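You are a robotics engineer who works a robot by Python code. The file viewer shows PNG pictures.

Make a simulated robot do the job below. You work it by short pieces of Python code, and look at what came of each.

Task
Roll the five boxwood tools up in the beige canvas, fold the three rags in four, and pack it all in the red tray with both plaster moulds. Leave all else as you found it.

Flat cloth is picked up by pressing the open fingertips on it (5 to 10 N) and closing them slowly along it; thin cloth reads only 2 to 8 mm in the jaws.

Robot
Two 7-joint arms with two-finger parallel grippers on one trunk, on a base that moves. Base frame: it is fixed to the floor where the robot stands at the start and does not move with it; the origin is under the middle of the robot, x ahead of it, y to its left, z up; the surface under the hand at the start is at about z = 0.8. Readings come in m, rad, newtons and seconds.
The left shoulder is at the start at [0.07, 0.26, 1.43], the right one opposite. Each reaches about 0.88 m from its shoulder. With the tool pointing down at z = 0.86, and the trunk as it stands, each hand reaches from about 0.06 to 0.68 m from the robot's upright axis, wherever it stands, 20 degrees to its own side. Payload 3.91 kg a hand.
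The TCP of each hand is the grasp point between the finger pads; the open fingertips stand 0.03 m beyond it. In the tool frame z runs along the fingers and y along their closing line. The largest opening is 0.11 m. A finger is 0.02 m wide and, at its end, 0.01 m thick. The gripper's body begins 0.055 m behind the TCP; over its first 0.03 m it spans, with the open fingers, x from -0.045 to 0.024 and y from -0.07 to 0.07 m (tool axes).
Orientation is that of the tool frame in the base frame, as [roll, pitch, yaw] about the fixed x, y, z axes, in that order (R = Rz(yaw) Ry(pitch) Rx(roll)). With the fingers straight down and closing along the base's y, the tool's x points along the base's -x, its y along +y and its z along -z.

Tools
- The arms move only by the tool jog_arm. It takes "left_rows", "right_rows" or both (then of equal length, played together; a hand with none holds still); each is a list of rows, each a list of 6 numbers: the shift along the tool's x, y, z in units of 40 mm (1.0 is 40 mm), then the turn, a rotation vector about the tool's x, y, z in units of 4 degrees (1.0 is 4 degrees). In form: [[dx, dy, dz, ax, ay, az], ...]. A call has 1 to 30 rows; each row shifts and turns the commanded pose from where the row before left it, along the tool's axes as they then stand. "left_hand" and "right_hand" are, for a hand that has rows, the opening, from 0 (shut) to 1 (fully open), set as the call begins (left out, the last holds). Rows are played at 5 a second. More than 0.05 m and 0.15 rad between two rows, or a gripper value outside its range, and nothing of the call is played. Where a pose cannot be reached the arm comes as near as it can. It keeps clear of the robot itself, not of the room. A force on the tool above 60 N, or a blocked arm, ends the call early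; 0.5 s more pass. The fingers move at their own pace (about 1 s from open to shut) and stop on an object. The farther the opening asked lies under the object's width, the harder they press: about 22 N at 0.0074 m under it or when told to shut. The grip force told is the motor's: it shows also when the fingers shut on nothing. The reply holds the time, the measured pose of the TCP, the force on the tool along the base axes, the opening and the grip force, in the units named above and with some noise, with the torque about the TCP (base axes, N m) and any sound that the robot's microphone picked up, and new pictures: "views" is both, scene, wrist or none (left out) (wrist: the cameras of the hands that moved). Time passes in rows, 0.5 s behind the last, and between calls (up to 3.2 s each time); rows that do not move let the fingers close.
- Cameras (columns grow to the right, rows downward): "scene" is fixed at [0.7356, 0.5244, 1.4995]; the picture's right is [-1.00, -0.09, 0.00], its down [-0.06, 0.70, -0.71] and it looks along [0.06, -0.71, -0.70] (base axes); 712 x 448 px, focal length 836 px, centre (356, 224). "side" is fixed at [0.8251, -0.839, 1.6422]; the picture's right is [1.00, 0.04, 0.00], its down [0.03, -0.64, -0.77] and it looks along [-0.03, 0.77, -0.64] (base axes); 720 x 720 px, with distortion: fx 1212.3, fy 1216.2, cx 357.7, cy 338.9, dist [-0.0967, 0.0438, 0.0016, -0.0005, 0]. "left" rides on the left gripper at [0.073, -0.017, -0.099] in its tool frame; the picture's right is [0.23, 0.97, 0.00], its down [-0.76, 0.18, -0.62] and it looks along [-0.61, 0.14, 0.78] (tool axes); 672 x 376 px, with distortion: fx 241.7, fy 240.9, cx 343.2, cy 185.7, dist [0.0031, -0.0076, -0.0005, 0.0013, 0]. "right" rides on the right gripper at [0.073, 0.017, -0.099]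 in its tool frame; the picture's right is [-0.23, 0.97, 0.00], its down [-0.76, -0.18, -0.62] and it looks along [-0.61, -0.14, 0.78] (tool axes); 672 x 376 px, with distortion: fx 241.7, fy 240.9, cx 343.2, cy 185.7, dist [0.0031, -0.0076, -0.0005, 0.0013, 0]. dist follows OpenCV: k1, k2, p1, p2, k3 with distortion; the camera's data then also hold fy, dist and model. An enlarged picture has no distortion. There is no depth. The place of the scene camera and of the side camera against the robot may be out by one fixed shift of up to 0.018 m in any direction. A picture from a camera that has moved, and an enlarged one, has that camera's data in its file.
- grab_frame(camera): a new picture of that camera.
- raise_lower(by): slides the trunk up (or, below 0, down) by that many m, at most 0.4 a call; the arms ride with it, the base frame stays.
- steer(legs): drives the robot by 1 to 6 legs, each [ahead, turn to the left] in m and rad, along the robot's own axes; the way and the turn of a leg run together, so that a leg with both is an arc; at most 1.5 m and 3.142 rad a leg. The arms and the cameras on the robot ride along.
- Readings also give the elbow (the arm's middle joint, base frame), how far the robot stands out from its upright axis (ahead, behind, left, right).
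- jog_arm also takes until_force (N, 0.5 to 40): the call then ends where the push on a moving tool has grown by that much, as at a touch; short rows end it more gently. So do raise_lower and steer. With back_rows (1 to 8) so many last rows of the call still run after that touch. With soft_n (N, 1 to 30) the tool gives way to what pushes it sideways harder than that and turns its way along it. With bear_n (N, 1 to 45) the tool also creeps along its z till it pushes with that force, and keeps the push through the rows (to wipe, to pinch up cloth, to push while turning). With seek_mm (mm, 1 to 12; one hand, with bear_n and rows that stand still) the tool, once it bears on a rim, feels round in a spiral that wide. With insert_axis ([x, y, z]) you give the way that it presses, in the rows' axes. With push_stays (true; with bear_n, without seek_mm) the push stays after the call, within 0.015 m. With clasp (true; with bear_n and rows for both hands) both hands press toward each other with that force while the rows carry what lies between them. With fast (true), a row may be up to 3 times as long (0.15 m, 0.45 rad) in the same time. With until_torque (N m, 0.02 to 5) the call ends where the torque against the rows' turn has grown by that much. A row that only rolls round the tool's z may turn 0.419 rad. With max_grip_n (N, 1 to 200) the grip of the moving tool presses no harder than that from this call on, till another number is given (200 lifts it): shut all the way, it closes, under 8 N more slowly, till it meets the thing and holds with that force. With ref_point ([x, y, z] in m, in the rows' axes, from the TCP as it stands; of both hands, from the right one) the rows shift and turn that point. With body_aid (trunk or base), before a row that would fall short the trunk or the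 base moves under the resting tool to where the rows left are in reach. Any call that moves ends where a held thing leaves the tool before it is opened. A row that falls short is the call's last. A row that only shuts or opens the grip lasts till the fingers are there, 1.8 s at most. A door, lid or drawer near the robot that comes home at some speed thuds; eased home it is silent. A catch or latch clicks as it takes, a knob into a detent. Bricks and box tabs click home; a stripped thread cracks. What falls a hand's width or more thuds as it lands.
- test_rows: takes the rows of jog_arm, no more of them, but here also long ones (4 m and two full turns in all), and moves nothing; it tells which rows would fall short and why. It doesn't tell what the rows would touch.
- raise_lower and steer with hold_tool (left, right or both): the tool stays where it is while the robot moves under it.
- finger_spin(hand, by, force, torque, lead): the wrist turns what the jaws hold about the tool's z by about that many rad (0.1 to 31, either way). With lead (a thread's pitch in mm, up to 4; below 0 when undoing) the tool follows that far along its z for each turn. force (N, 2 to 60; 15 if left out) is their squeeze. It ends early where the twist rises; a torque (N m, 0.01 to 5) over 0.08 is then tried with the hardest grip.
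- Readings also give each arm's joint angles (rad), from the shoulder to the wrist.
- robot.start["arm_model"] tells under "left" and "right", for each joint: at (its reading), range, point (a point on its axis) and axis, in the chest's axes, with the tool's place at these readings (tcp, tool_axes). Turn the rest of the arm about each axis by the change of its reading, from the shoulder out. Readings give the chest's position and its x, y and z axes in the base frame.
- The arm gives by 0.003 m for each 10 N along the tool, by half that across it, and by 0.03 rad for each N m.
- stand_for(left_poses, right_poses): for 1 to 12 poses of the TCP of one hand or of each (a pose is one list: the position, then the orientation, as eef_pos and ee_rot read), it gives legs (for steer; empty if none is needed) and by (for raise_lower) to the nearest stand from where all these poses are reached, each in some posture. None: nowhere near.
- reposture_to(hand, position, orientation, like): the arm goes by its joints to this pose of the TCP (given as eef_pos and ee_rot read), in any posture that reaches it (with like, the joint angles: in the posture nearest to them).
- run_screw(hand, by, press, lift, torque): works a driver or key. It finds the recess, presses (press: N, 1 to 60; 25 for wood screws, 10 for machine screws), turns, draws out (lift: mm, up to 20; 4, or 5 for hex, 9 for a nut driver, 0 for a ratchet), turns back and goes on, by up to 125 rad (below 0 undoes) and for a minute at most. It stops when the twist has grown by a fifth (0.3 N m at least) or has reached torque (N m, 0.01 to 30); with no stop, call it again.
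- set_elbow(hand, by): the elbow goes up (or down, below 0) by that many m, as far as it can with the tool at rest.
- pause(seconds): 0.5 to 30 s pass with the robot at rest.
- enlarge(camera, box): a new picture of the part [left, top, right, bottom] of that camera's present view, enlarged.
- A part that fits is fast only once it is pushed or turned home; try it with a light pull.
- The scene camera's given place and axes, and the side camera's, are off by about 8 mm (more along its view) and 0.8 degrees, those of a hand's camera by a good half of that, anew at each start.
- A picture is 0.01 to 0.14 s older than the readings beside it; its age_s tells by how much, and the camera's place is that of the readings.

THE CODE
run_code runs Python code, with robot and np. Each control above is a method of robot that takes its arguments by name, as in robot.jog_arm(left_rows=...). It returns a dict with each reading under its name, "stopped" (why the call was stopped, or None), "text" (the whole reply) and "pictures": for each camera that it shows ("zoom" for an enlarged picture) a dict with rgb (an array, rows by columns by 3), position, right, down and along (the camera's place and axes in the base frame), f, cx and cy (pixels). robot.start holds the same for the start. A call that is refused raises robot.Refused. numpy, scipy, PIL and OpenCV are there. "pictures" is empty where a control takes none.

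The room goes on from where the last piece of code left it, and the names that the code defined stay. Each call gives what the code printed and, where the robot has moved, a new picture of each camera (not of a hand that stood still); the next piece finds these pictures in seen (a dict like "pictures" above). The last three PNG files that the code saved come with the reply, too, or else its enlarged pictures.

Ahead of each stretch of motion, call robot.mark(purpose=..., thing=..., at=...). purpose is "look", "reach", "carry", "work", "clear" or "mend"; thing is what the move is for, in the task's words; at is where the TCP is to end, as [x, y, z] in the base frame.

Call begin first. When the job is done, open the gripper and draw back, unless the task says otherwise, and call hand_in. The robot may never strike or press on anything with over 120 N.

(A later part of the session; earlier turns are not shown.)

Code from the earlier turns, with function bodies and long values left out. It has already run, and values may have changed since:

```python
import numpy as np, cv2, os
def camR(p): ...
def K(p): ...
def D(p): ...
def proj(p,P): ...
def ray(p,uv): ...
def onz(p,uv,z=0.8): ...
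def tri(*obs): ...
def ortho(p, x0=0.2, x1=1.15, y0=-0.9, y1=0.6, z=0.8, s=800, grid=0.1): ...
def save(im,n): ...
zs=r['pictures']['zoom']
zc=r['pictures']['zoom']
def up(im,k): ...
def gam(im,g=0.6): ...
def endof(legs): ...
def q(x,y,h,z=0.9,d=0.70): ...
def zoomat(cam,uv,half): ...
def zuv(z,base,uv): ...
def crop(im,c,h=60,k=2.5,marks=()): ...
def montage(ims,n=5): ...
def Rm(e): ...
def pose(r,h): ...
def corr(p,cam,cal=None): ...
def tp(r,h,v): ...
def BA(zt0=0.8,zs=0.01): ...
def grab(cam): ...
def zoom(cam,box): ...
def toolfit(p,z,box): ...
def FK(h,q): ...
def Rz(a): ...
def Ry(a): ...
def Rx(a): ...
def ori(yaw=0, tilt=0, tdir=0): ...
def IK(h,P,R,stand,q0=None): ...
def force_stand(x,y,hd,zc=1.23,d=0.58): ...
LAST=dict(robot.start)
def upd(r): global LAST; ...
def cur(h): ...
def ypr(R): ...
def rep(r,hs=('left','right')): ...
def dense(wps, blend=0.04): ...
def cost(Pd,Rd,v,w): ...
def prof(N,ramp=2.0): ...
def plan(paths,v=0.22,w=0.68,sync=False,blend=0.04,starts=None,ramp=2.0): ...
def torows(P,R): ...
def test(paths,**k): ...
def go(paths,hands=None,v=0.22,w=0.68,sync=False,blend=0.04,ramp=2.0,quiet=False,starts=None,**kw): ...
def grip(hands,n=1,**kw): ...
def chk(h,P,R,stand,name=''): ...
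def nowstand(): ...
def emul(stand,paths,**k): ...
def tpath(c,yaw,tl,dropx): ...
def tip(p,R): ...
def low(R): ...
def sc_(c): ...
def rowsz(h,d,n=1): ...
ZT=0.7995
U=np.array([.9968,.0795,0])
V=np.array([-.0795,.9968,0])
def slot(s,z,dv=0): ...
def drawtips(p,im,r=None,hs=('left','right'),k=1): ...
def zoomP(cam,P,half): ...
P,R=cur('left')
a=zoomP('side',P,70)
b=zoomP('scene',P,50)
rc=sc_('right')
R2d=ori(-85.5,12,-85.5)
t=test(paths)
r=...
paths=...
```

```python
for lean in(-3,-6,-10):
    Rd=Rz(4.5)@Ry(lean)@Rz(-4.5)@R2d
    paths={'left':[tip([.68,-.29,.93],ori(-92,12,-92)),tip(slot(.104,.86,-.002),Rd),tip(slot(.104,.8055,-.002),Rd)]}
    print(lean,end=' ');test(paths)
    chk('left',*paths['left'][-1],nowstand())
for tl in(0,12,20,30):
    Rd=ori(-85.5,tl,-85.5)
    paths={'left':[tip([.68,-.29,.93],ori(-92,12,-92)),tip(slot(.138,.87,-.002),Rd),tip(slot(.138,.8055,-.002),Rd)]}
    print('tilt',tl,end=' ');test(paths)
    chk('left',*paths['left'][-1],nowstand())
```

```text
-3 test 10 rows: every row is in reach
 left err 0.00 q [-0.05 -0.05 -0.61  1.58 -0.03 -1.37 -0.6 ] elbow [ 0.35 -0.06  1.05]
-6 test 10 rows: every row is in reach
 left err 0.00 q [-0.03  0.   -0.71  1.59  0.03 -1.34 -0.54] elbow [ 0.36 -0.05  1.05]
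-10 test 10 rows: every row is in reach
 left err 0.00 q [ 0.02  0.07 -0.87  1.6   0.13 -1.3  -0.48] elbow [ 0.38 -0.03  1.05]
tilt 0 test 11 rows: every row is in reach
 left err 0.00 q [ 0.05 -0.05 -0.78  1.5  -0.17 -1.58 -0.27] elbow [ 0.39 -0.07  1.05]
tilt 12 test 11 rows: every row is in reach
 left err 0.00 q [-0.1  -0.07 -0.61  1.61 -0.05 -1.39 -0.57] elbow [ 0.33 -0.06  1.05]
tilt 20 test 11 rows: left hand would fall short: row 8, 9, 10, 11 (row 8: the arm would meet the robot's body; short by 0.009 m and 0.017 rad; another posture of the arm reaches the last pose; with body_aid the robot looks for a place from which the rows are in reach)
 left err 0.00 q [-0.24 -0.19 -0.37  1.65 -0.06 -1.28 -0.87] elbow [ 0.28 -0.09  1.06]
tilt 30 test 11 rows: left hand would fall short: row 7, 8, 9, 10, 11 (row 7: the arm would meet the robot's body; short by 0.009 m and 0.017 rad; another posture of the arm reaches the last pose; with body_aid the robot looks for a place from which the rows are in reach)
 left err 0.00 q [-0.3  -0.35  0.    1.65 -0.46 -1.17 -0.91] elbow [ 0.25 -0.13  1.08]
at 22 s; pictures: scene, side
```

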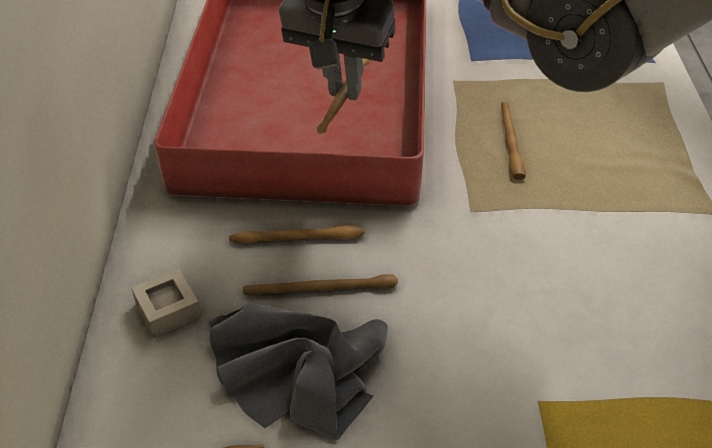

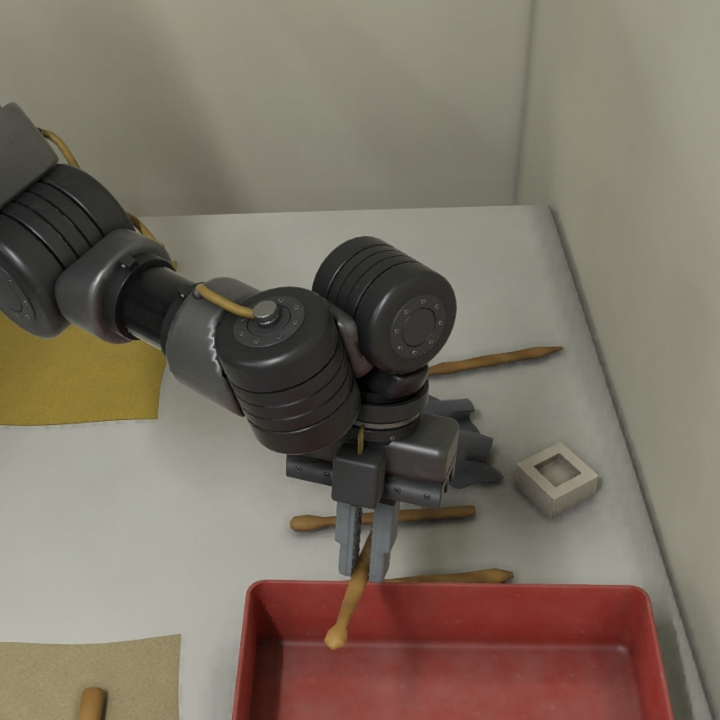

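```python
def lean(R,a,az=4.5): return Rz(az)@Ry(-a)@Rz(-az)@R   # fingers lean toward azimuth az
Rd=lean(R2d,6)
paths={'left':[tip([.68,-.29,.93],ori(-92,12,-92)),tip(slot(.104,.86,-.002),Rd),tip(slot(.104,.806,-.002),Rd)]}
r=go(paths)
if not r['stopped']:
    robot.mark(purpose='clear',thing='boxwood tools',at=[float(a) for a in paths['left'][-1][0]])
    grip({'left':.021})
    P,R=cur('left');R3=ori(8.8,10,8.8);p3=[.8155,-.066]
    paths={'left':[(P+[0,0,.07],R),tip([.66,-.13,.88],lean(ori(-40,10,-40),4,40)),tip(p3+[.88],R3),tip(p3+[.803],R3)]}
    test(paths)
```

```text
t 26.2 stopped: None base [0.2206, -0.2576, -0.274] chest z 1.4296
  left [ 0.5572 -0.3407  0.8361] yaw,tilt -85.5 13.6 F [0.1, -0.1, 0.2] open 0.0118 grip 21.9 elb [0.333, -0.074, 1.054] q [-0.09 -0.1  -0.67  1.59  0.41 -1.32 -1.  ]
  * left joints allow a turn about the tool's z of: [5.061, -0.175]
t 27.0 stopped: None base [0.2206, -0.2576, -0.274] chest z 1.4296
  left [ 0.5573 -0.3412  0.8358] yaw,tilt -85.5 13.3 F [0.0, -0.1, 0.2] open 0.0211 grip 0.2 elb [0.335, -0.074, 1.054] q [-0.09 -0.09 -0.68  1.58  0.42 -1.32 -1.  ]
  * left joints allow a turn about the tool's z of: [5.061, -0.175]
test 17 rows: every row is in reach
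at 27 s; pictures: scene, left, side
```

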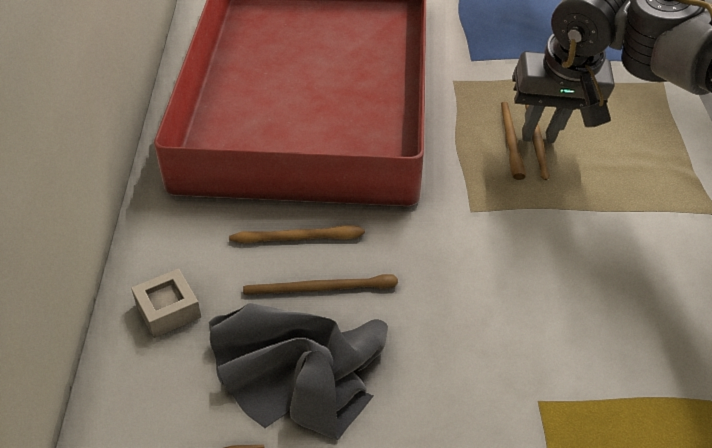

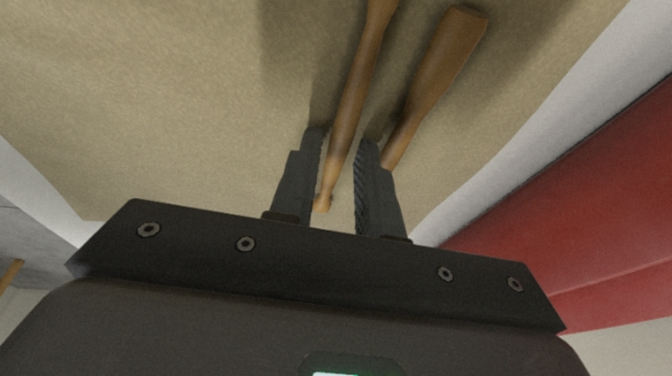

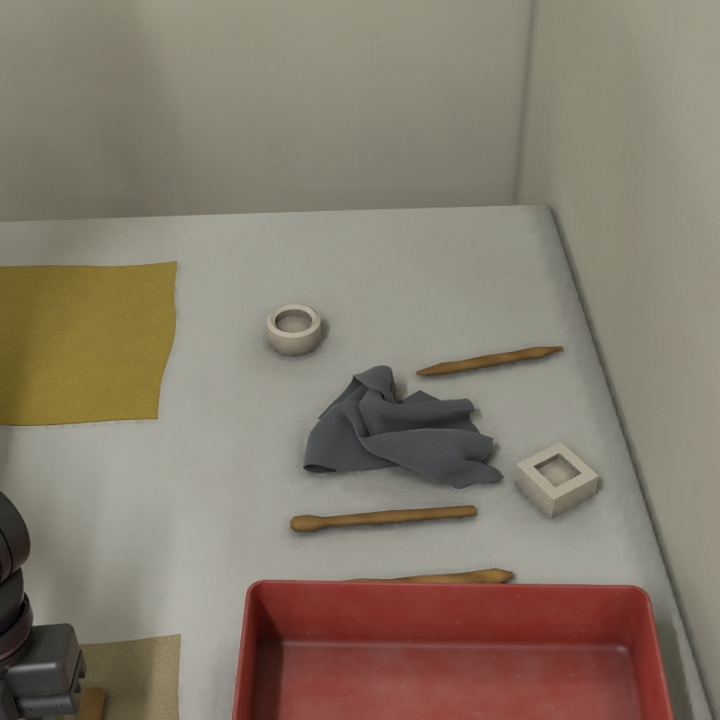

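```python
def fl(p): return [round(float(a),4) for a in p]
def run(purpose,thing,paths,force=False,**k):
    t=test(paths,**{a:b for a,b in k.items() if a in('v','w','sync','blend','ramp','starts')})
    if 'every row' not in t and not force: raise RuntimeError('not in reach')
    robot.mark(purpose=purpose,thing=thing,at=fl(next(iter(paths.values()))[-1][0]))
    r=go(paths,**k)
    if r['stopped'] and 'until_force' not in k: raise RuntimeError(r['stopped'])
    return r
r=run('reach','boxwood tools',paths,hands={'left':.03})
r=grip({'left':0})
Rd=lean(ori(-85.5,10,-85.5),6)
paths={'left':[tip(p3+[.90],R3),tip([.64,-.12,.90],lean(ori(-40,10,-40),6,40)),tip(slot(.138,.87,.001),Rd),tip(slot(.138,.8065,.001),Rd)]}
if r['left_opening']>.008: r=run('carry','boxwood tools',paths)
```

```text
test 17 rows: every row is in reach
t 30.9 stopped: None base [0.2206, -0.2576, -0.274] chest z 1.4288
  left [ 0.8106 -0.067   0.8322] yaw,tilt 8.8 10.0 F [-0.2, -0.4, 0.0] open 0.03 grip 0.1 elb [0.488, -0.095, 1.08] q [ 0.31 -0.11  0.25  1.22  0.73 -1.24 -0.51]
  * left joints allow a turn about the tool's z of: [5.934, -0.524]
t 31.6 stopped: None base [0.2206, -0.2576, -0.274] chest z 1.4288
  left [ 0.8107 -0.0672  0.8322] yaw,tilt 8.8 10.1 F [-0.1, -0.3, 0.0] open 0.0126 grip 22.4 elb [0.489, -0.095, 1.08] q [ 0.31 -0.11  0.25  1.22  0.72 -1.24 -0.51]
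  * left joints allow a turn about the tool's z of: [5.934, -0.524]
test 18 rows: every row is in reach
t 35.6 stopped: None base [0.2206, -0.2576, -0.274] chest z 1.4295
  left [ 0.5243 -0.3415  0.8362] yaw,tilt -85.7 11.7 F [-0.3, -0.1, -0.2] open 0.0126 grip 22.3 elb [0.343, -0.051, 1.051] q [-0.07 -0.02 -0.86  1.62  0.47 -1.36 -0.86]
  * left joints allow a turn about the tool's z of: [5.061, -0.524]
at 36 s; pictures: scene, left, side
```

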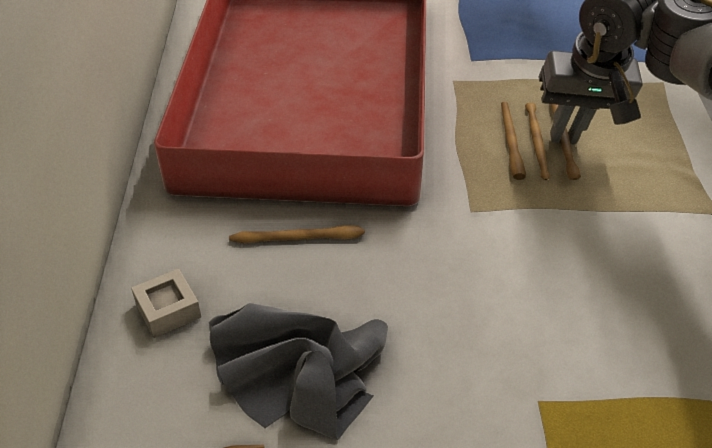

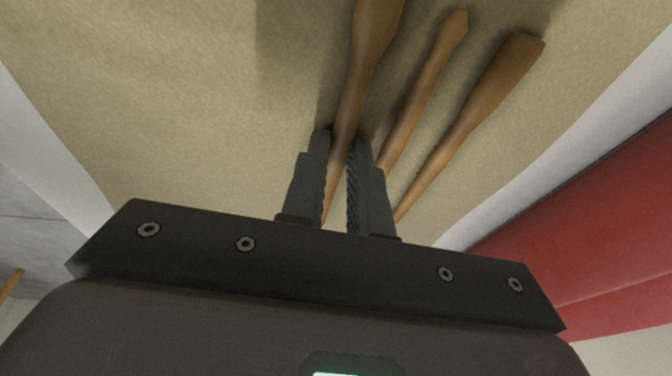

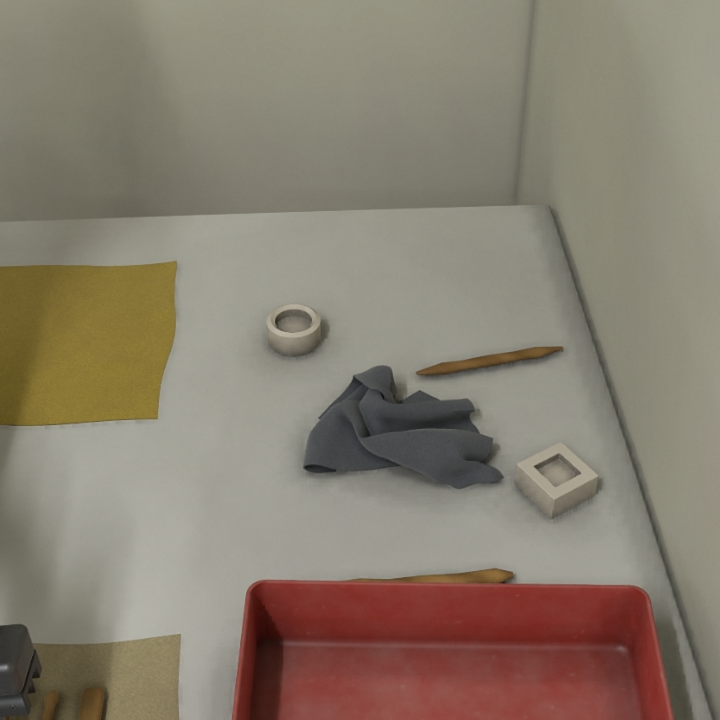

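```python
robot.mark(purpose='clear',thing='boxwood tools',at=fl(cur('left')[0]))
grip({'left':.022})
P,R=cur('left');p4=[.852,-.140]
R4=lean(ori(9.4,6,9.4),6,-80.6)
paths={'left':[(P+[0,0,.07],R),tip([.66,-.14,.90],lean(ori(-40,6,-40),4,40)),tip([.845,-.13,.89],R4),tip(p4+[.805],R4)]}
r=run('reach','boxwood tools',paths,hands={'left':.031})
r=grip({'left':0})
```

```text
t 36.4 stopped: None base [0.2206, -0.2576, -0.274] chest z 1.4295
  left [ 0.5244 -0.3415  0.8369] yaw,tilt -85.7 11.7 F [-0.3, -0.2, -0.1] open 0.0218 grip 0.0 elb [0.344, -0.051, 1.0511] q [-0.07 -0.02 -0.86  1.62  0.47 -1.36 -0.85]
  * left joints allow a turn about the tool's z of: [5.061, -0.524]
test 18 rows: every row is in reach
t 41.2 stopped: None base [0.2206, -0.2576, -0.274] chest z 1.4292
  left [ 0.8484 -0.1358  0.8359] yaw,tilt 9.8 8.5 F [-0.4, -0.2, -0.1] open 0.0307 grip 0.1 elb [0.528, -0.101, 1.099] q [ 0.43 -0.09  0.22  1.03  0.37 -1.29 -0.08]
  * left joints allow a turn about the tool's z of: [5.934, -2.094]
t 42.0 stopped: None base [0.2206, -0.2576, -0.274] chest z 1.4293
  left [ 0.8482 -0.1356  0.8368] yaw,tilt 9.8 8.5 F [-0.5, 0.1, 2.5] open 0.0118 grip 22.0 elb [0.528, -0.101, 1.099] q [ 0.43 -0.09  0.21  1.03  0.37 -1.29 -0.08]
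  * left joints allow a turn about the tool's z of: [5.934, -2.094]
at 42 s; pictures: scene, left, side
```

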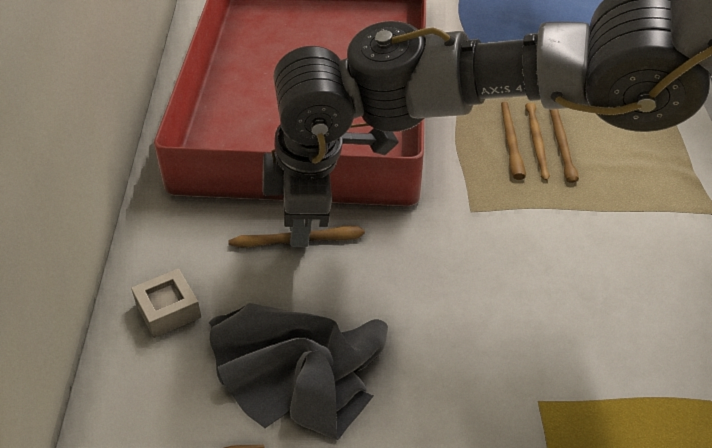

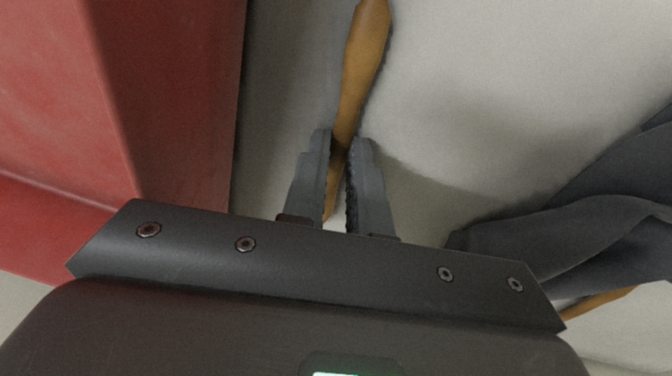

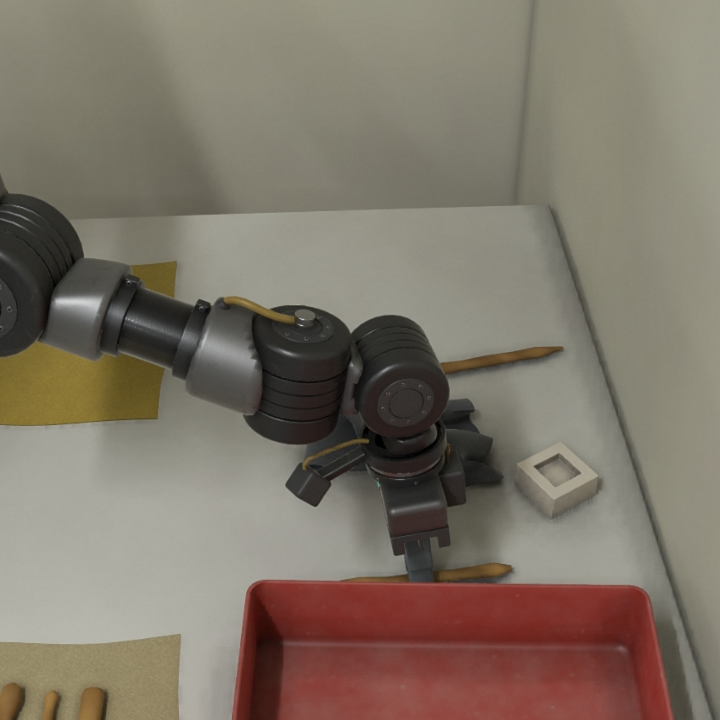

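```python
P,R=cur('left');T=P+R[:,2]*.03
a=zoom('left',[250,70,430,200]);b=zoomP('scene',T,45)
save(montage([gam(a['rgb'],.7),gam(b['rgb'],.7)],2),'a');print(T)
print(toolfit(sc_('scene'),ZT+.009,(.58,.62,-.45,-.23)),toolfit(sc_('scene'),ZT+.008,(.548,.583,-.45,-.23)),toolfit(sc_('scene'),ZT+.009,(.505,.548,-.45,-.23)),sep='\n')
```

```text
[ 0.85187044 -0.13811047  0.80713141]
{'cen': array([ 0.5973, -0.3321]), 'mid': array([ 0.5976, -0.3357]), 'ang': np.float64(94.3), 'L': np.float64(0.166), 'w': [0.01, 0.0121, 0.0134, 0.0145, 0.0158, 0.0152, 0.0187, 0.0134]}
{'cen': array([ 0.5633, -0.3424]), 'mid': array([ 0.563 , -0.3387]), 'ang': np.float64(94.0), 'L': np.float64(0.165), 'w': [0.014, 0.0117, 0.0136, 0.0148, 0.0151, 0.0144, 0.0117, 0.0103]}
{'cen': array([ 0.5303, -0.3289]), 'mid': array([ 0.5303, -0.3288]), 'ang': np.float64(94.6), 'L': np.float64(0.1553), 'w': [0.0125, 0.0134, 0.0149, 0.013, 0.014, 0.0135, 0.016, 0.0078]}
at 42 s; pictures: a.png
```

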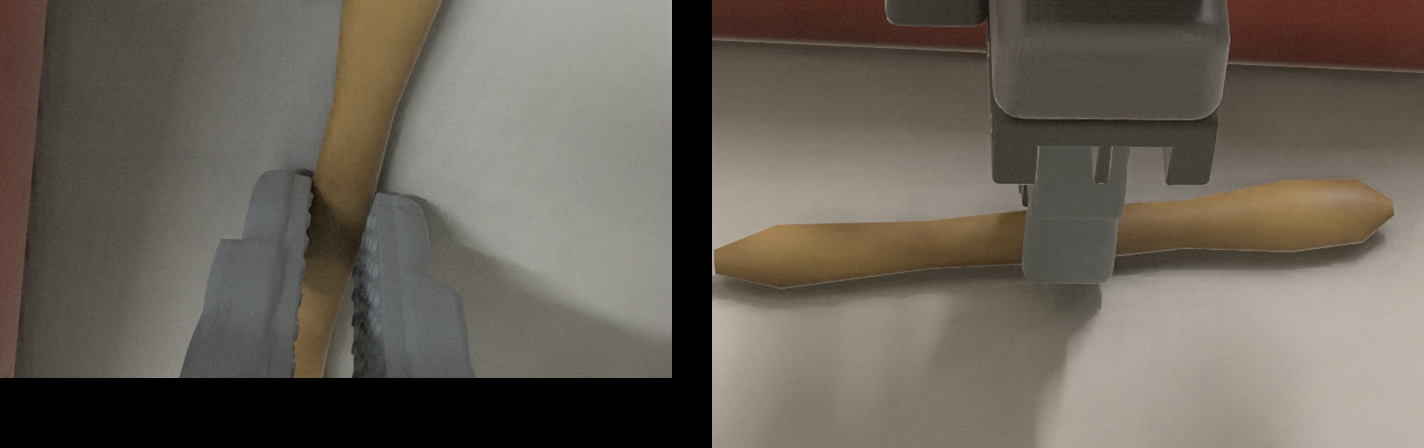

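```python
robot.mark(purpose='mend',thing='boxwood tools',at=fl(P+[0,0,-.004]))
r=upd(robot.jog_arm(left_rows=[[0]*6]+rowsz('left',[0,-.001,-.0042],2),left_hand=.02/.11));rep(r,['left'])
r=grip({'left':0})
P,R=cur('left');print(P+R[:,2]*.03)
Rd=lean(ori(-85.3,6,-85.3),4)
paths={'left':[(P+[0,.008,.10],R),tip([.64,-.12,.905],lean(ori(-40,6,-40),6,40)),tip([.580,-.338,.87],Rd),tip([.580,-.338,.8185],Rd)]}
r=run('carry','boxwood tools',paths)
```

```text
t 43.1 stopped: None base [0.2206, -0.2576, -0.274] chest z 1.4292
  left [ 0.8481 -0.1366  0.8324] yaw,tilt 9.8 8.4 F [-1.3, -0.1, 1.4] open 0.02 grip 0.4 elb [0.528, -0.101, 1.099] q [ 0.43 -0.09  0.22  1.02  0.37 -1.27 -0.08]
  * left joints allow a turn about the tool's z of: [5.934, -2.269]
t 43.6 stopped: None base [0.2206, -0.2576, -0.274] chest z 1.4292
  left [ 0.848  -0.1363  0.832 ] yaw,tilt 9.8 8.4 F [-0.7, 0.4, 1.8] open 0.0122 grip 21.9 elb [0.529, -0.101, 1.1] q [ 0.43 -0.09  0.22  1.01  0.37 -1.27 -0.08]
  * left joints allow a turn about the tool's z of: [5.934, -2.269]
[ 0.85163112 -0.13875702  0.80232209]
test 18 rows: every row is in reach
t 47.7 stopped: None base [0.2206, -0.2576, -0.274] chest z 1.4295
  left [ 0.5772 -0.3348  0.8472] yaw,tilt -85.3 7.6 F [-0.1, -0.1, -0.2] open 0.0122 grip 21.8 elb [0.386, -0.059, 1.053] q [ 0.04 -0.02 -0.7   1.58 -0.   -1.48 -0.52]
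  * left joints allow a turn about the tool's z of: [5.061, -1.745]
at 48 s; pictures: scene, left, side
```

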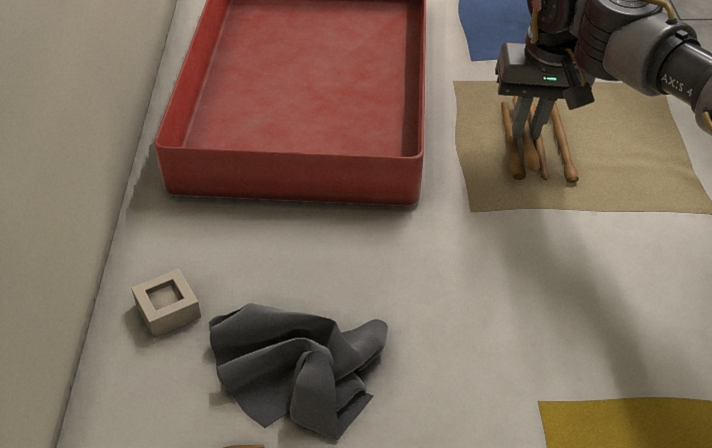

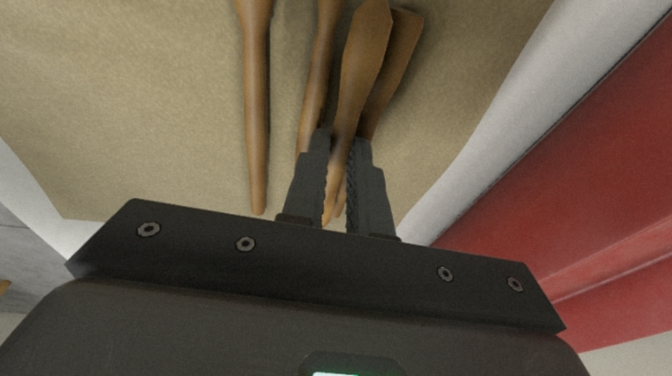

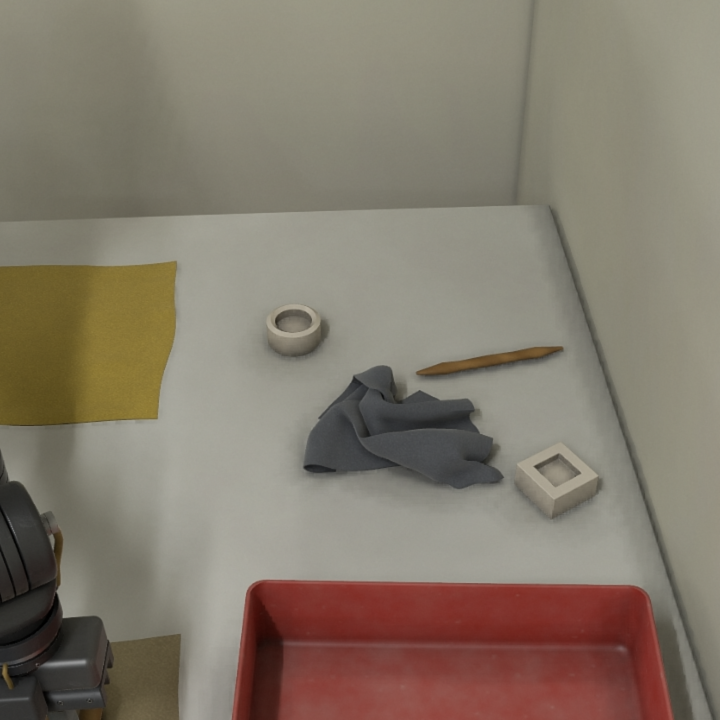

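```python
robot.mark(purpose='clear',thing='boxwood tools',at=fl(cur('left')[0]))
grip({'left':.023})
P,R=cur('left');p5=[.924,.1587]
for tl,ln in((18,10),(22,12),(26,14)):
    R5=ori(17,tl,17);Rd=lean(ori(-85.5,tl,-85.5),ln)
    a=[(P+[0,0,.07],R),tip([.72,-.08,.90],lean(ori(-35,12,-35),5,40)),tip([.91,.155,.88],R5),tip(p5+[.8005+low(R5)],R5)]
    b=[tip([.90,.15,.89],R5),tip([.68,-.08,.90],lean(ori(-35,tl,-35),8,40)),tip([.547,-.343,.87],Rd),tip([.547,-.343,.822],Rd)]
    print(tl);test({'left':a});test({'left':a+b})
print(tri((zs if False else corr(zs,'side'),np.array([440,248])/1.5),(corr(zc,'scene'),np.array([760,560])/2)))
```

```text
t 48.2 stopped: None base [0.2206, -0.2576, -0.274] chest z 1.4295
  left [ 0.5773 -0.3348  0.8471] yaw,tilt -85.4 7.5 F [0.0, -0.3, -0.1] open 0.0233 grip 0.1 elb [0.386, -0.059, 1.053] q [ 0.04 -0.02 -0.7   1.58 -0.   -1.48 -0.52]
  * left joints allow a turn about the tool's z of: [5.061, -1.745]
18
test 19 rows: every row is in reach
test 34 rows: every row is in reach
22
test 19 rows: every row is in reach
test 34 rows: every row is in reach
26
test 19 rows: every row is in reach
test 34 rows: every row is in reach
(array([0.813 , 0.0999, 0.8463]), array([0.0027, 0.0027]))
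at 48 s; pictures: scene, left, side
```

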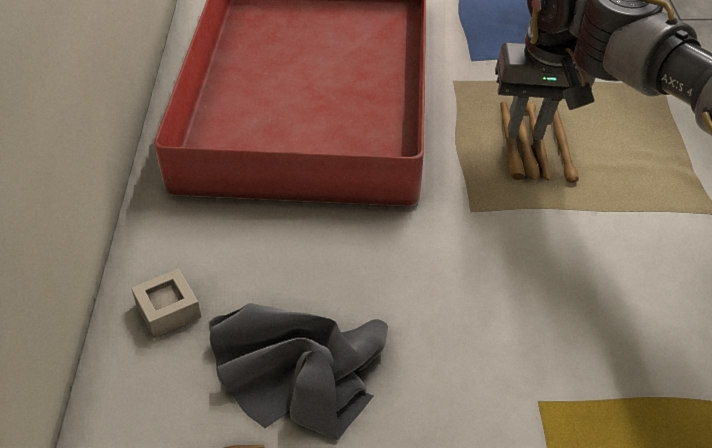

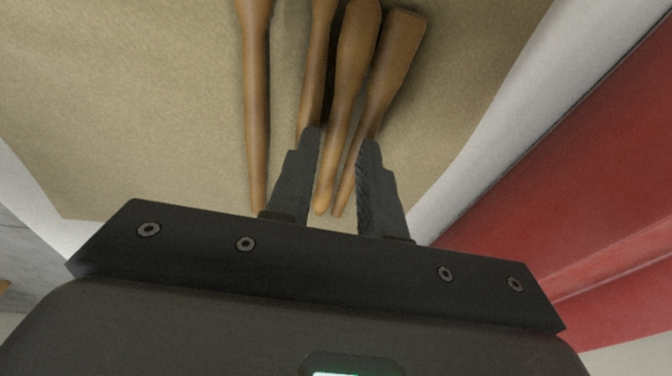

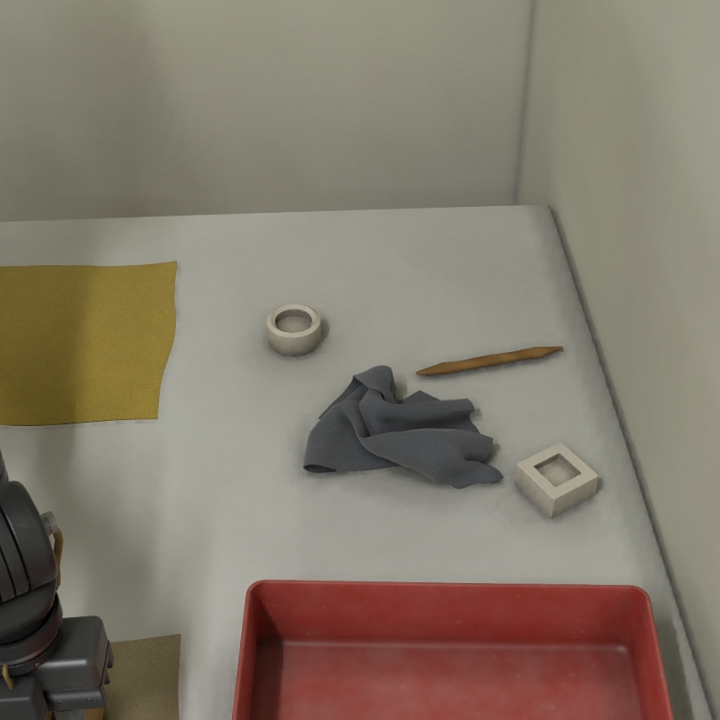

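```python
tl,ln=21,11
R5=ori(17,tl,17);Rd=lean(ori(-85.5,tl,-85.5),ln)
r=run('reach','boxwood tools',{'left':[(P+[0,0,.07],R),tip([.72,-.08,.90],lean(ori(-35,12,-35),5,40)),tip([.91,.155,.88],R5),tip(p5+[.8002+low(R5)],R5)]},hands={'left':.034})
P,R=cur('left');print('tip',P+R[:,2]*.03,low(R))
r=grip({'left':0})
assert r['left_opening']>.009
r=run('carry','boxwood tools',{'left':[tip([.905,.153,.89],R5),tip([.68,-.08,.90],lean(ori(-35,tl,-35),8,40)),tip([.5465,-.342,.87],Rd),tip([.5465,-.342,.8215],Rd)]})
```

```text
test 19 rows: every row is in reach
t 52.5 stopped: None base [0.2206, -0.2576, -0.274] chest z 1.4292
  left [0.9145 0.1555 0.8323] yaw,tilt 17.0 20.9 F [-0.2, 0.0, -0.1] open 0.034 grip 0.1 elb [0.593, 0.015, 1.134] q [ 0.57  0.21  0.76  0.7   0.27 -0.88 -0.46]
  * left joints allow a turn about the tool's z of: [5.76, -5.411]
tip [0.9247158  0.15871232 0.80427647] 0.003569492944769115
t 53.3 stopped: None base [0.2206, -0.2576, -0.274] chest z 1.4292
  left [0.9146 0.1542 0.8321] yaw,tilt 17.0 20.9 F [-0.2, -0.2, -0.4] open 0.0115 grip 22.1 elb [0.593, 0.014, 1.134] q [ 0.57  0.21  0.75  0.7   0.27 -0.88 -0.46]
  * left joints allow a turn about the tool's z of: [5.76, -5.411]
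test 19 rows: every row is in reach
t 58.4 stopped: None base [0.2205, -0.2576, -0.274] chest z 1.4288
  left [ 0.5395 -0.3301  0.8502] yaw,tilt -85.5 23.9 F [-0.1, -0.1, 0.2] open 0.0115 grip 22.1 elb [0.421, 0.033, 1.059] q [ 0.08  0.26 -1.    1.74 -0.22 -1.15  0.01]
  * left joints allow a turn about the tool's z of: [4.887, -1.745]
at 58 s; pictures: scene, left, side
```

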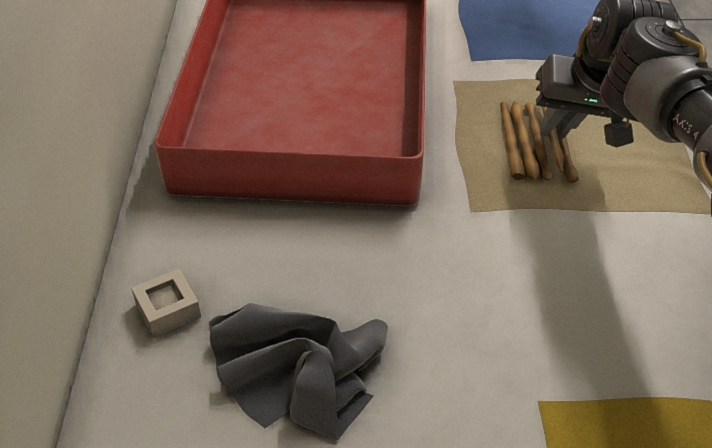

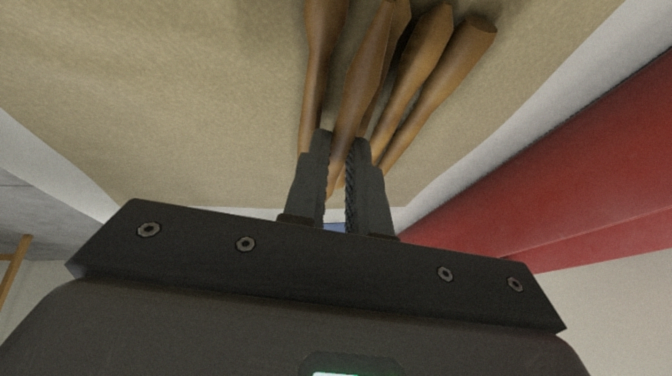

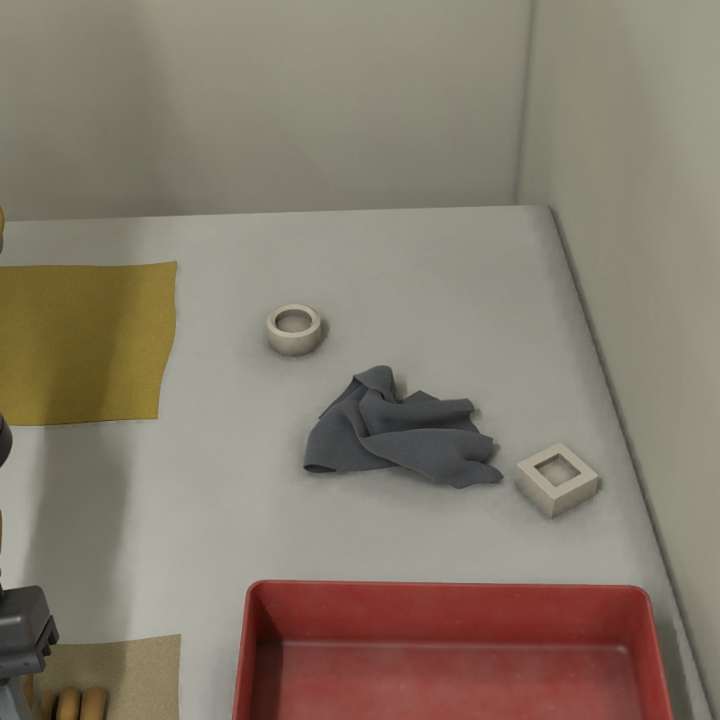

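```python
robot.mark(purpose='clear',thing='boxwood tools',at=fl(cur('left')[0]))
grip({'left':.022})
sc=grab('scene')
save(ortho(sc,.33,.76,-.55,-.15,ZT+.002,2000,0.05),'a')
def edge_x(p,y,x0,x1,z=None,ch=None):
    xs=np.arange(x0,x1,.0005);u=proj(p,np.stack([xs,np.full_like(xs,y),np.full_like(xs,z or ZT+.0015)],1)).astype(np.float32)
    im=cv2.GaussianBlur(np.ascontiguousarray(p['rgb']),(0,0),.8);c=cv2.remap(im,u[None,:,0],u[None,:,1],cv2.INTER_LINEAR)[0].astype(float)
    c=c/c.sum(1,keepdims=True);g=np.linalg.norm(c[4:]-c[:-4],axis=1);return round(xs[np.argmax(g)+2],4)
print([(y,float(edge_x(sc,y,.63,.70))) for y in(-.21,-.228,-.25,-.3,-.35,-.4,-.43,-.447,-.465)])
```

```text
t 59.0 stopped: None base [0.2206, -0.2576, -0.274] chest z 1.4288
  left [ 0.5394 -0.3301  0.8497] yaw,tilt -85.5 23.9 F [-0.1, 0.1, 0.2] open 0.0222 grip 0.1 elb [0.421, 0.033, 1.059] q [ 0.08  0.26 -1.    1.74 -0.22 -1.15  0.01]
  * left joints allow a turn about the tool's z of: [4.887, -1.745]
[(-0.21, 0.6525), (-0.228, 0.654), (-0.25, 0.6565), (-0.3, 0.6655), (-0.35, 0.6705), (-0.4, 0.6685), (-0.43, 0.67), (-0.447, 0.6715), (-0.465, 0.674)]
at 59 s; pictures: scene, left, side, a.png
```

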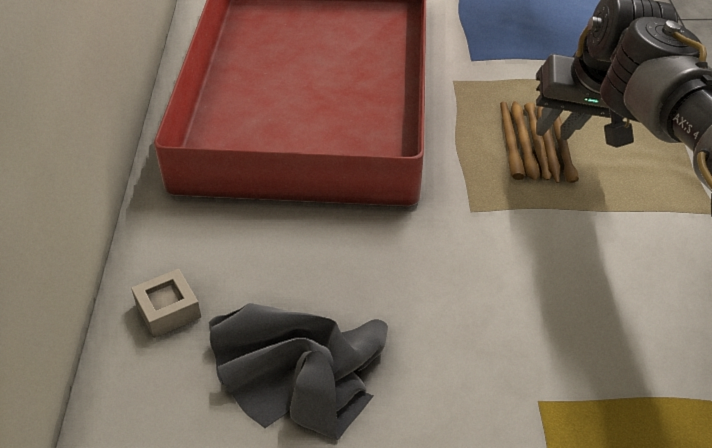

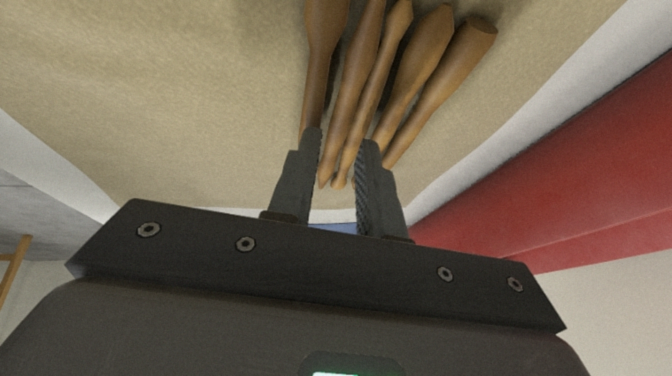

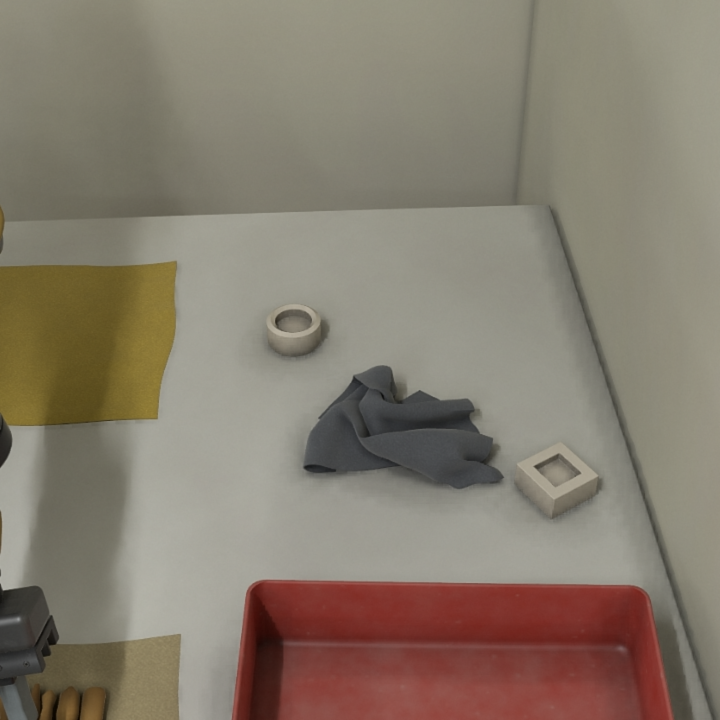

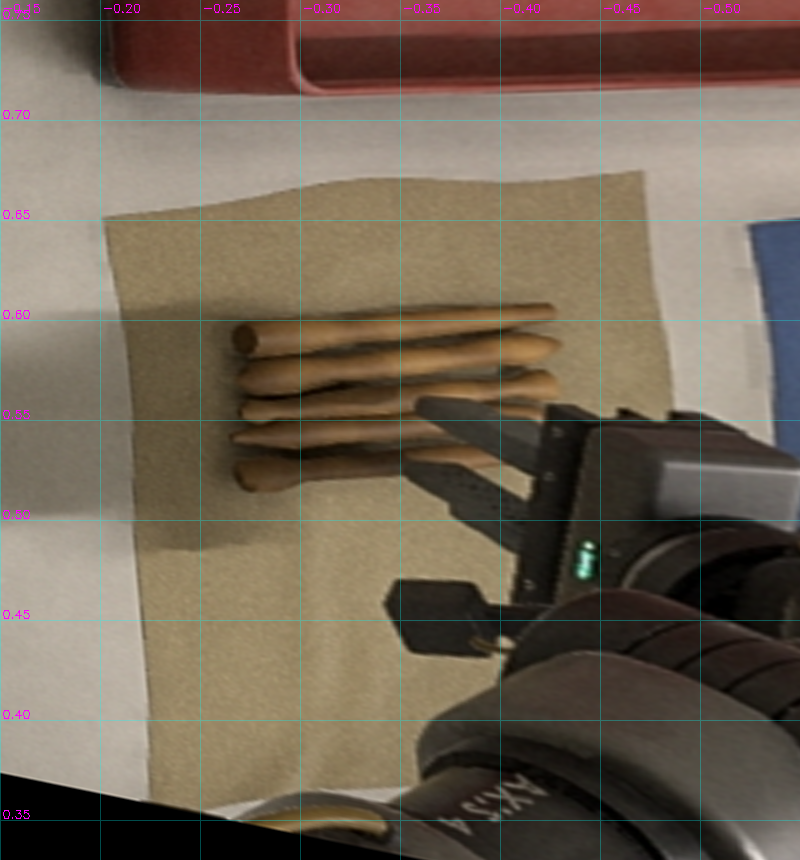

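```python
RL=ori(-85.5);RR=ori(94.5)
gl=np.array([.625,-.231,0]);gr=np.array([.6425,-.449,0])
def at(g,du,z,R,dv=0): return tip(g+du*U+dv*V+[0,0,z],R)
P,R=cur('left')
paths={'left':[(P+[0,.005,.05],R),at(gl,-.005,.86,RL),at(gl,0,.807,RL)],'right':[at(gr,-.02,.89,RR,-.03),at(gr,0,.86,RR),at(gr,0,.807,RR)]}
f=lambda g,R:[at(g,-.06,.87,lean(R,15)),at(g,-.13,.84,lean(R,40)),at(g,-.15,.82,lean(R,45))]
test({'left':paths['left']+f(gl,RL),'right':paths['right']+f(gr,RR)},sync=True)
r=run('reach','beige canvas',paths,hands={'left':.04,'right':.04})
```

```text
test 18 rows: every row is in reach
test 10 rows: every row is in reach
t 61.4 stopped: None base [0.2205, -0.2576, -0.274] chest z 1.4289
  left [ 0.6257 -0.2312  0.8374] yaw,tilt -85.6 0.0 F [-0.1, 0.0, 0.0] open 0.0403 grip 0.0 elb [0.394, -0.05, 1.052] q [ 0.03 -0.03 -0.2   1.55 -0.76 -1.6  -0.25]
  right [ 0.6425 -0.4495  0.8369] yaw,tilt 94.3 0.1 F [0.2, -0.2, 0.2] open 0.0403 grip 0.0 elb [0.349, -0.517, 1.073] q [ 0.26 -0.08 -0.38  1.25 -0.47 -1.52 -1.06]
  * left joints allow a turn about the tool's z of: [3.316, -5.061] | right joints allow a turn about the tool's z of: [1.571, -4.014]
at 61 s; pictures: scene, right, left, side
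```

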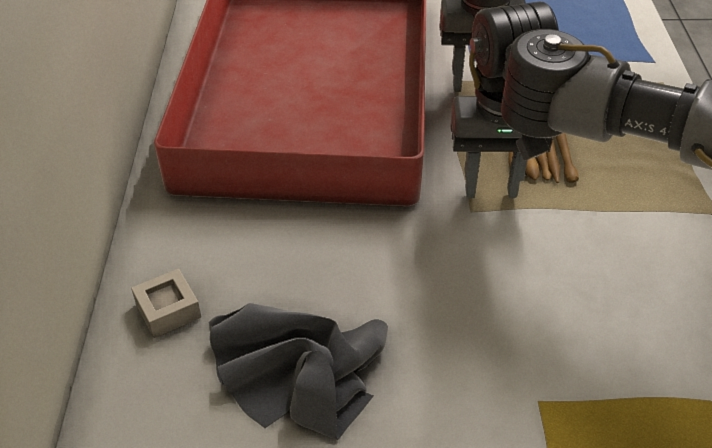

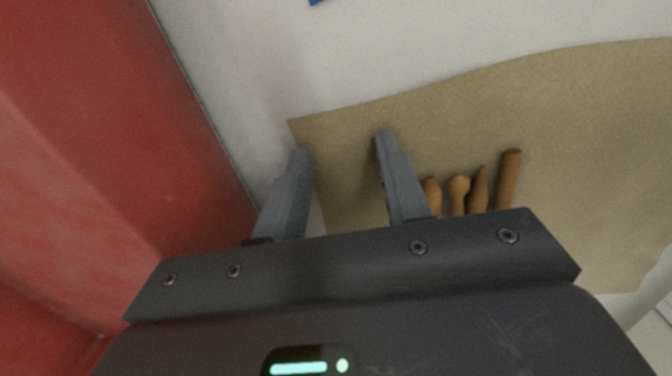

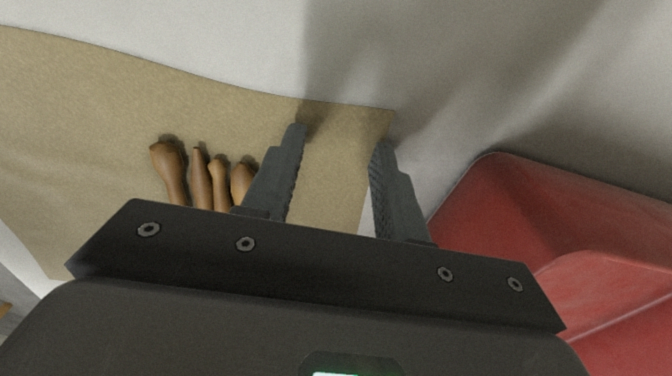

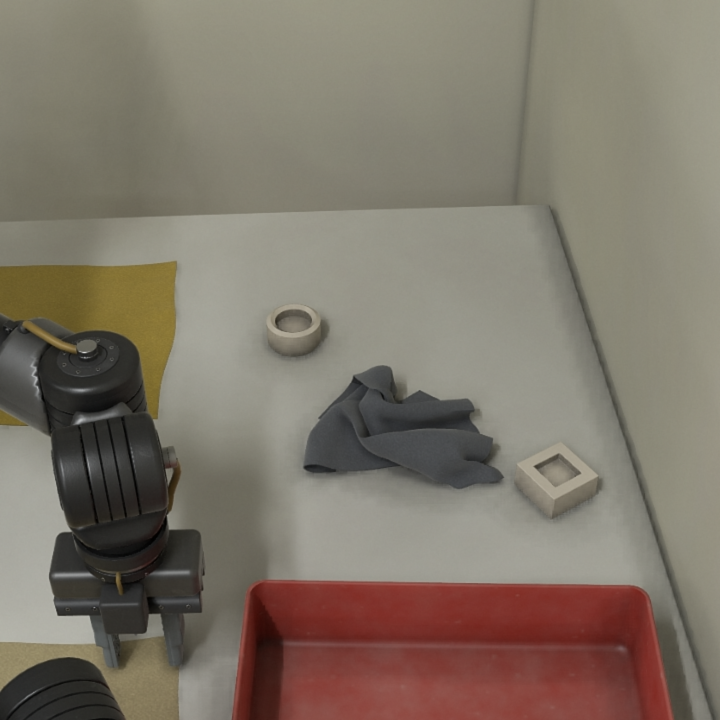

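```python
def handview(h,half=.06,s=4000,z=None,p=None):
    P,R=cur(h);T=P+R[:,2]*.03;p=p or grab(h);z=z or ZT+.0015
    x0,x1,y0,y1=T[0]-half,T[0]+half,T[1]-half,T[1]+half
    im=ortho(p,x0,x1,y0,y1,z,s,0.02);o=LAST[h+'_opening']/2
    for sg in(1,-1):
        q=np.array([tp(LAST,h,v) for v in[(.01,sg*o,.03),(-.01,sg*o,.03),(-.01,sg*(o+.01),.03),(.01,sg*(o+.01),.03)]])
        cv2.polylines(im,[np.stack([(y1-q[:,1])*s,(x1-q[:,0])*s],1).round().astype(np.int32)],True,(0,255,0),1)
    return im
save(np.hstack([handview('left'),handview('right')]),'a')
print(onz(sc_('left'),(393,110),ZT+.0015),onz(sc_('right'),(287,120),ZT+.0015))
```

```text
Traceback (most recent call last):
  File "code35", line 9, in <module>
    save(np.hstack([handview('left'),handview('right')]),'a')
         ~~~~~~~~~^^^^^^^^^^^^^^^^^^^^^^^^^^^^^^^^^^^^^^
ValueError: all the input array dimensions except for the concatenation axis must match exactly, but along dimension 0, the array at index 0 has size 480 and the array at index 1 has size 481
at 61 s; pictures: none, as the robot has not moved
```

```python
save(montage([handview('left'),handview('right')],2),'a')
print(onz(sc_('left'),(393,110),ZT+.0015),onz(sc_('right'),(287,120),ZT+.0015))
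```

```text
[ 0.64814997 -0.20248697  0.801     ] [ 0.67272818 -0.47451397  0.801     ]
at 61 s; pictures: a.png
```

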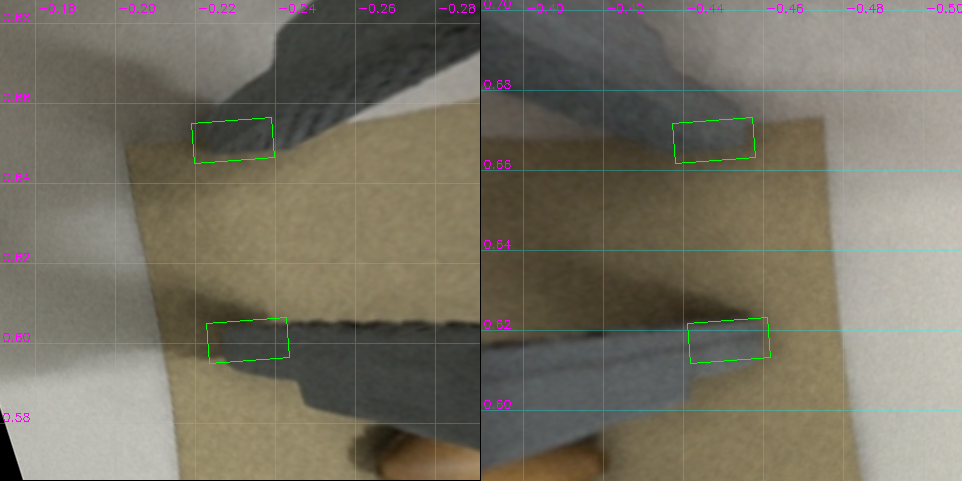

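```python
Z6=[0.]*6
def press(hs,n=7,dz=0.004,rows=5):
    a={h+'_rows':[[0,0,dz/0.04,0,0,0]]+[Z6]*rows for h in hs}
    r=upd(robot.jog_arm(**a,bear_n=n));rep(r,hs);return r
def shut(hs,n=7,g=7,rows=8):
    a={h+'_rows':[Z6]*rows for h in hs};a.update({h+'_hand':0. for h in hs})
    r=upd(robot.jog_arm(**a,bear_n=n,max_grip_n=g));rep(r,hs);return r
LR=['left','right']
robot.mark(purpose='work',thing='beige canvas',at=fl(gl+[0,0,.831]))
r=press(LR)
r=shut(LR)
a=zoom('left',[230,50,450,200]);b=zoom('right',[230,50,450,200])
save(montage([gam(a['rgb'],.8),gam(b['rgb'],.8)],2),'a')
```

```text
t 62.8 stopped: None base [0.2206, -0.2576, -0.274] chest z 1.4288
  left [ 0.6254 -0.2313  0.831 ] yaw,tilt -85.6 0.1 F [0.2, 0.5, 4.9] open 0.0403 grip 0.1 elb [0.399, -0.045, 1.052] q [ 0.04 -0.01 -0.23  1.53 -0.75 -1.57 -0.24]
  right [ 0.6426 -0.449   0.8313] yaw,tilt 94.3 0.1 F [-1.2, -0.7, 6.8] open 0.04 grip 0.0 elb [0.351, -0.519, 1.074] q [ 0.27 -0.08 -0.4   1.23 -0.46 -1.49 -1.06]
  * left joints allow a turn about the tool's z of: [4.712, -4.363] | right joints allow a turn about the tool's z of: [1.571, -4.014]
t 67.3 stopped: None base [0.2206, -0.2576, -0.274] chest z 1.4288
  left [ 0.6258 -0.2313  0.831 ] yaw,tilt -85.6 0.3 F [-0.8, -0.9, 7.2] open 0.0022 grip 7.3 elb [0.399, -0.047, 1.0519] q [ 0.04 -0.01 -0.22  1.52 -0.75 -1.57 -0.24]
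  right [ 0.6422 -0.4489  0.8313] yaw,tilt 94.6 0.2 F [-0.1, -0.4, 5.0] open 0.0022 grip 7.0 elb [0.351, -0.52, 1.074] q [ 0.27 -0.08 -0.4   1.23 -0.46 -1.49 -1.06]
  * left joints allow a turn about the tool's z of: [4.712, -4.363] | right joints allow a turn about the tool's z of: [1.571, -4.014]
at 67 s; pictures: scene, right, left, side, a.png
```

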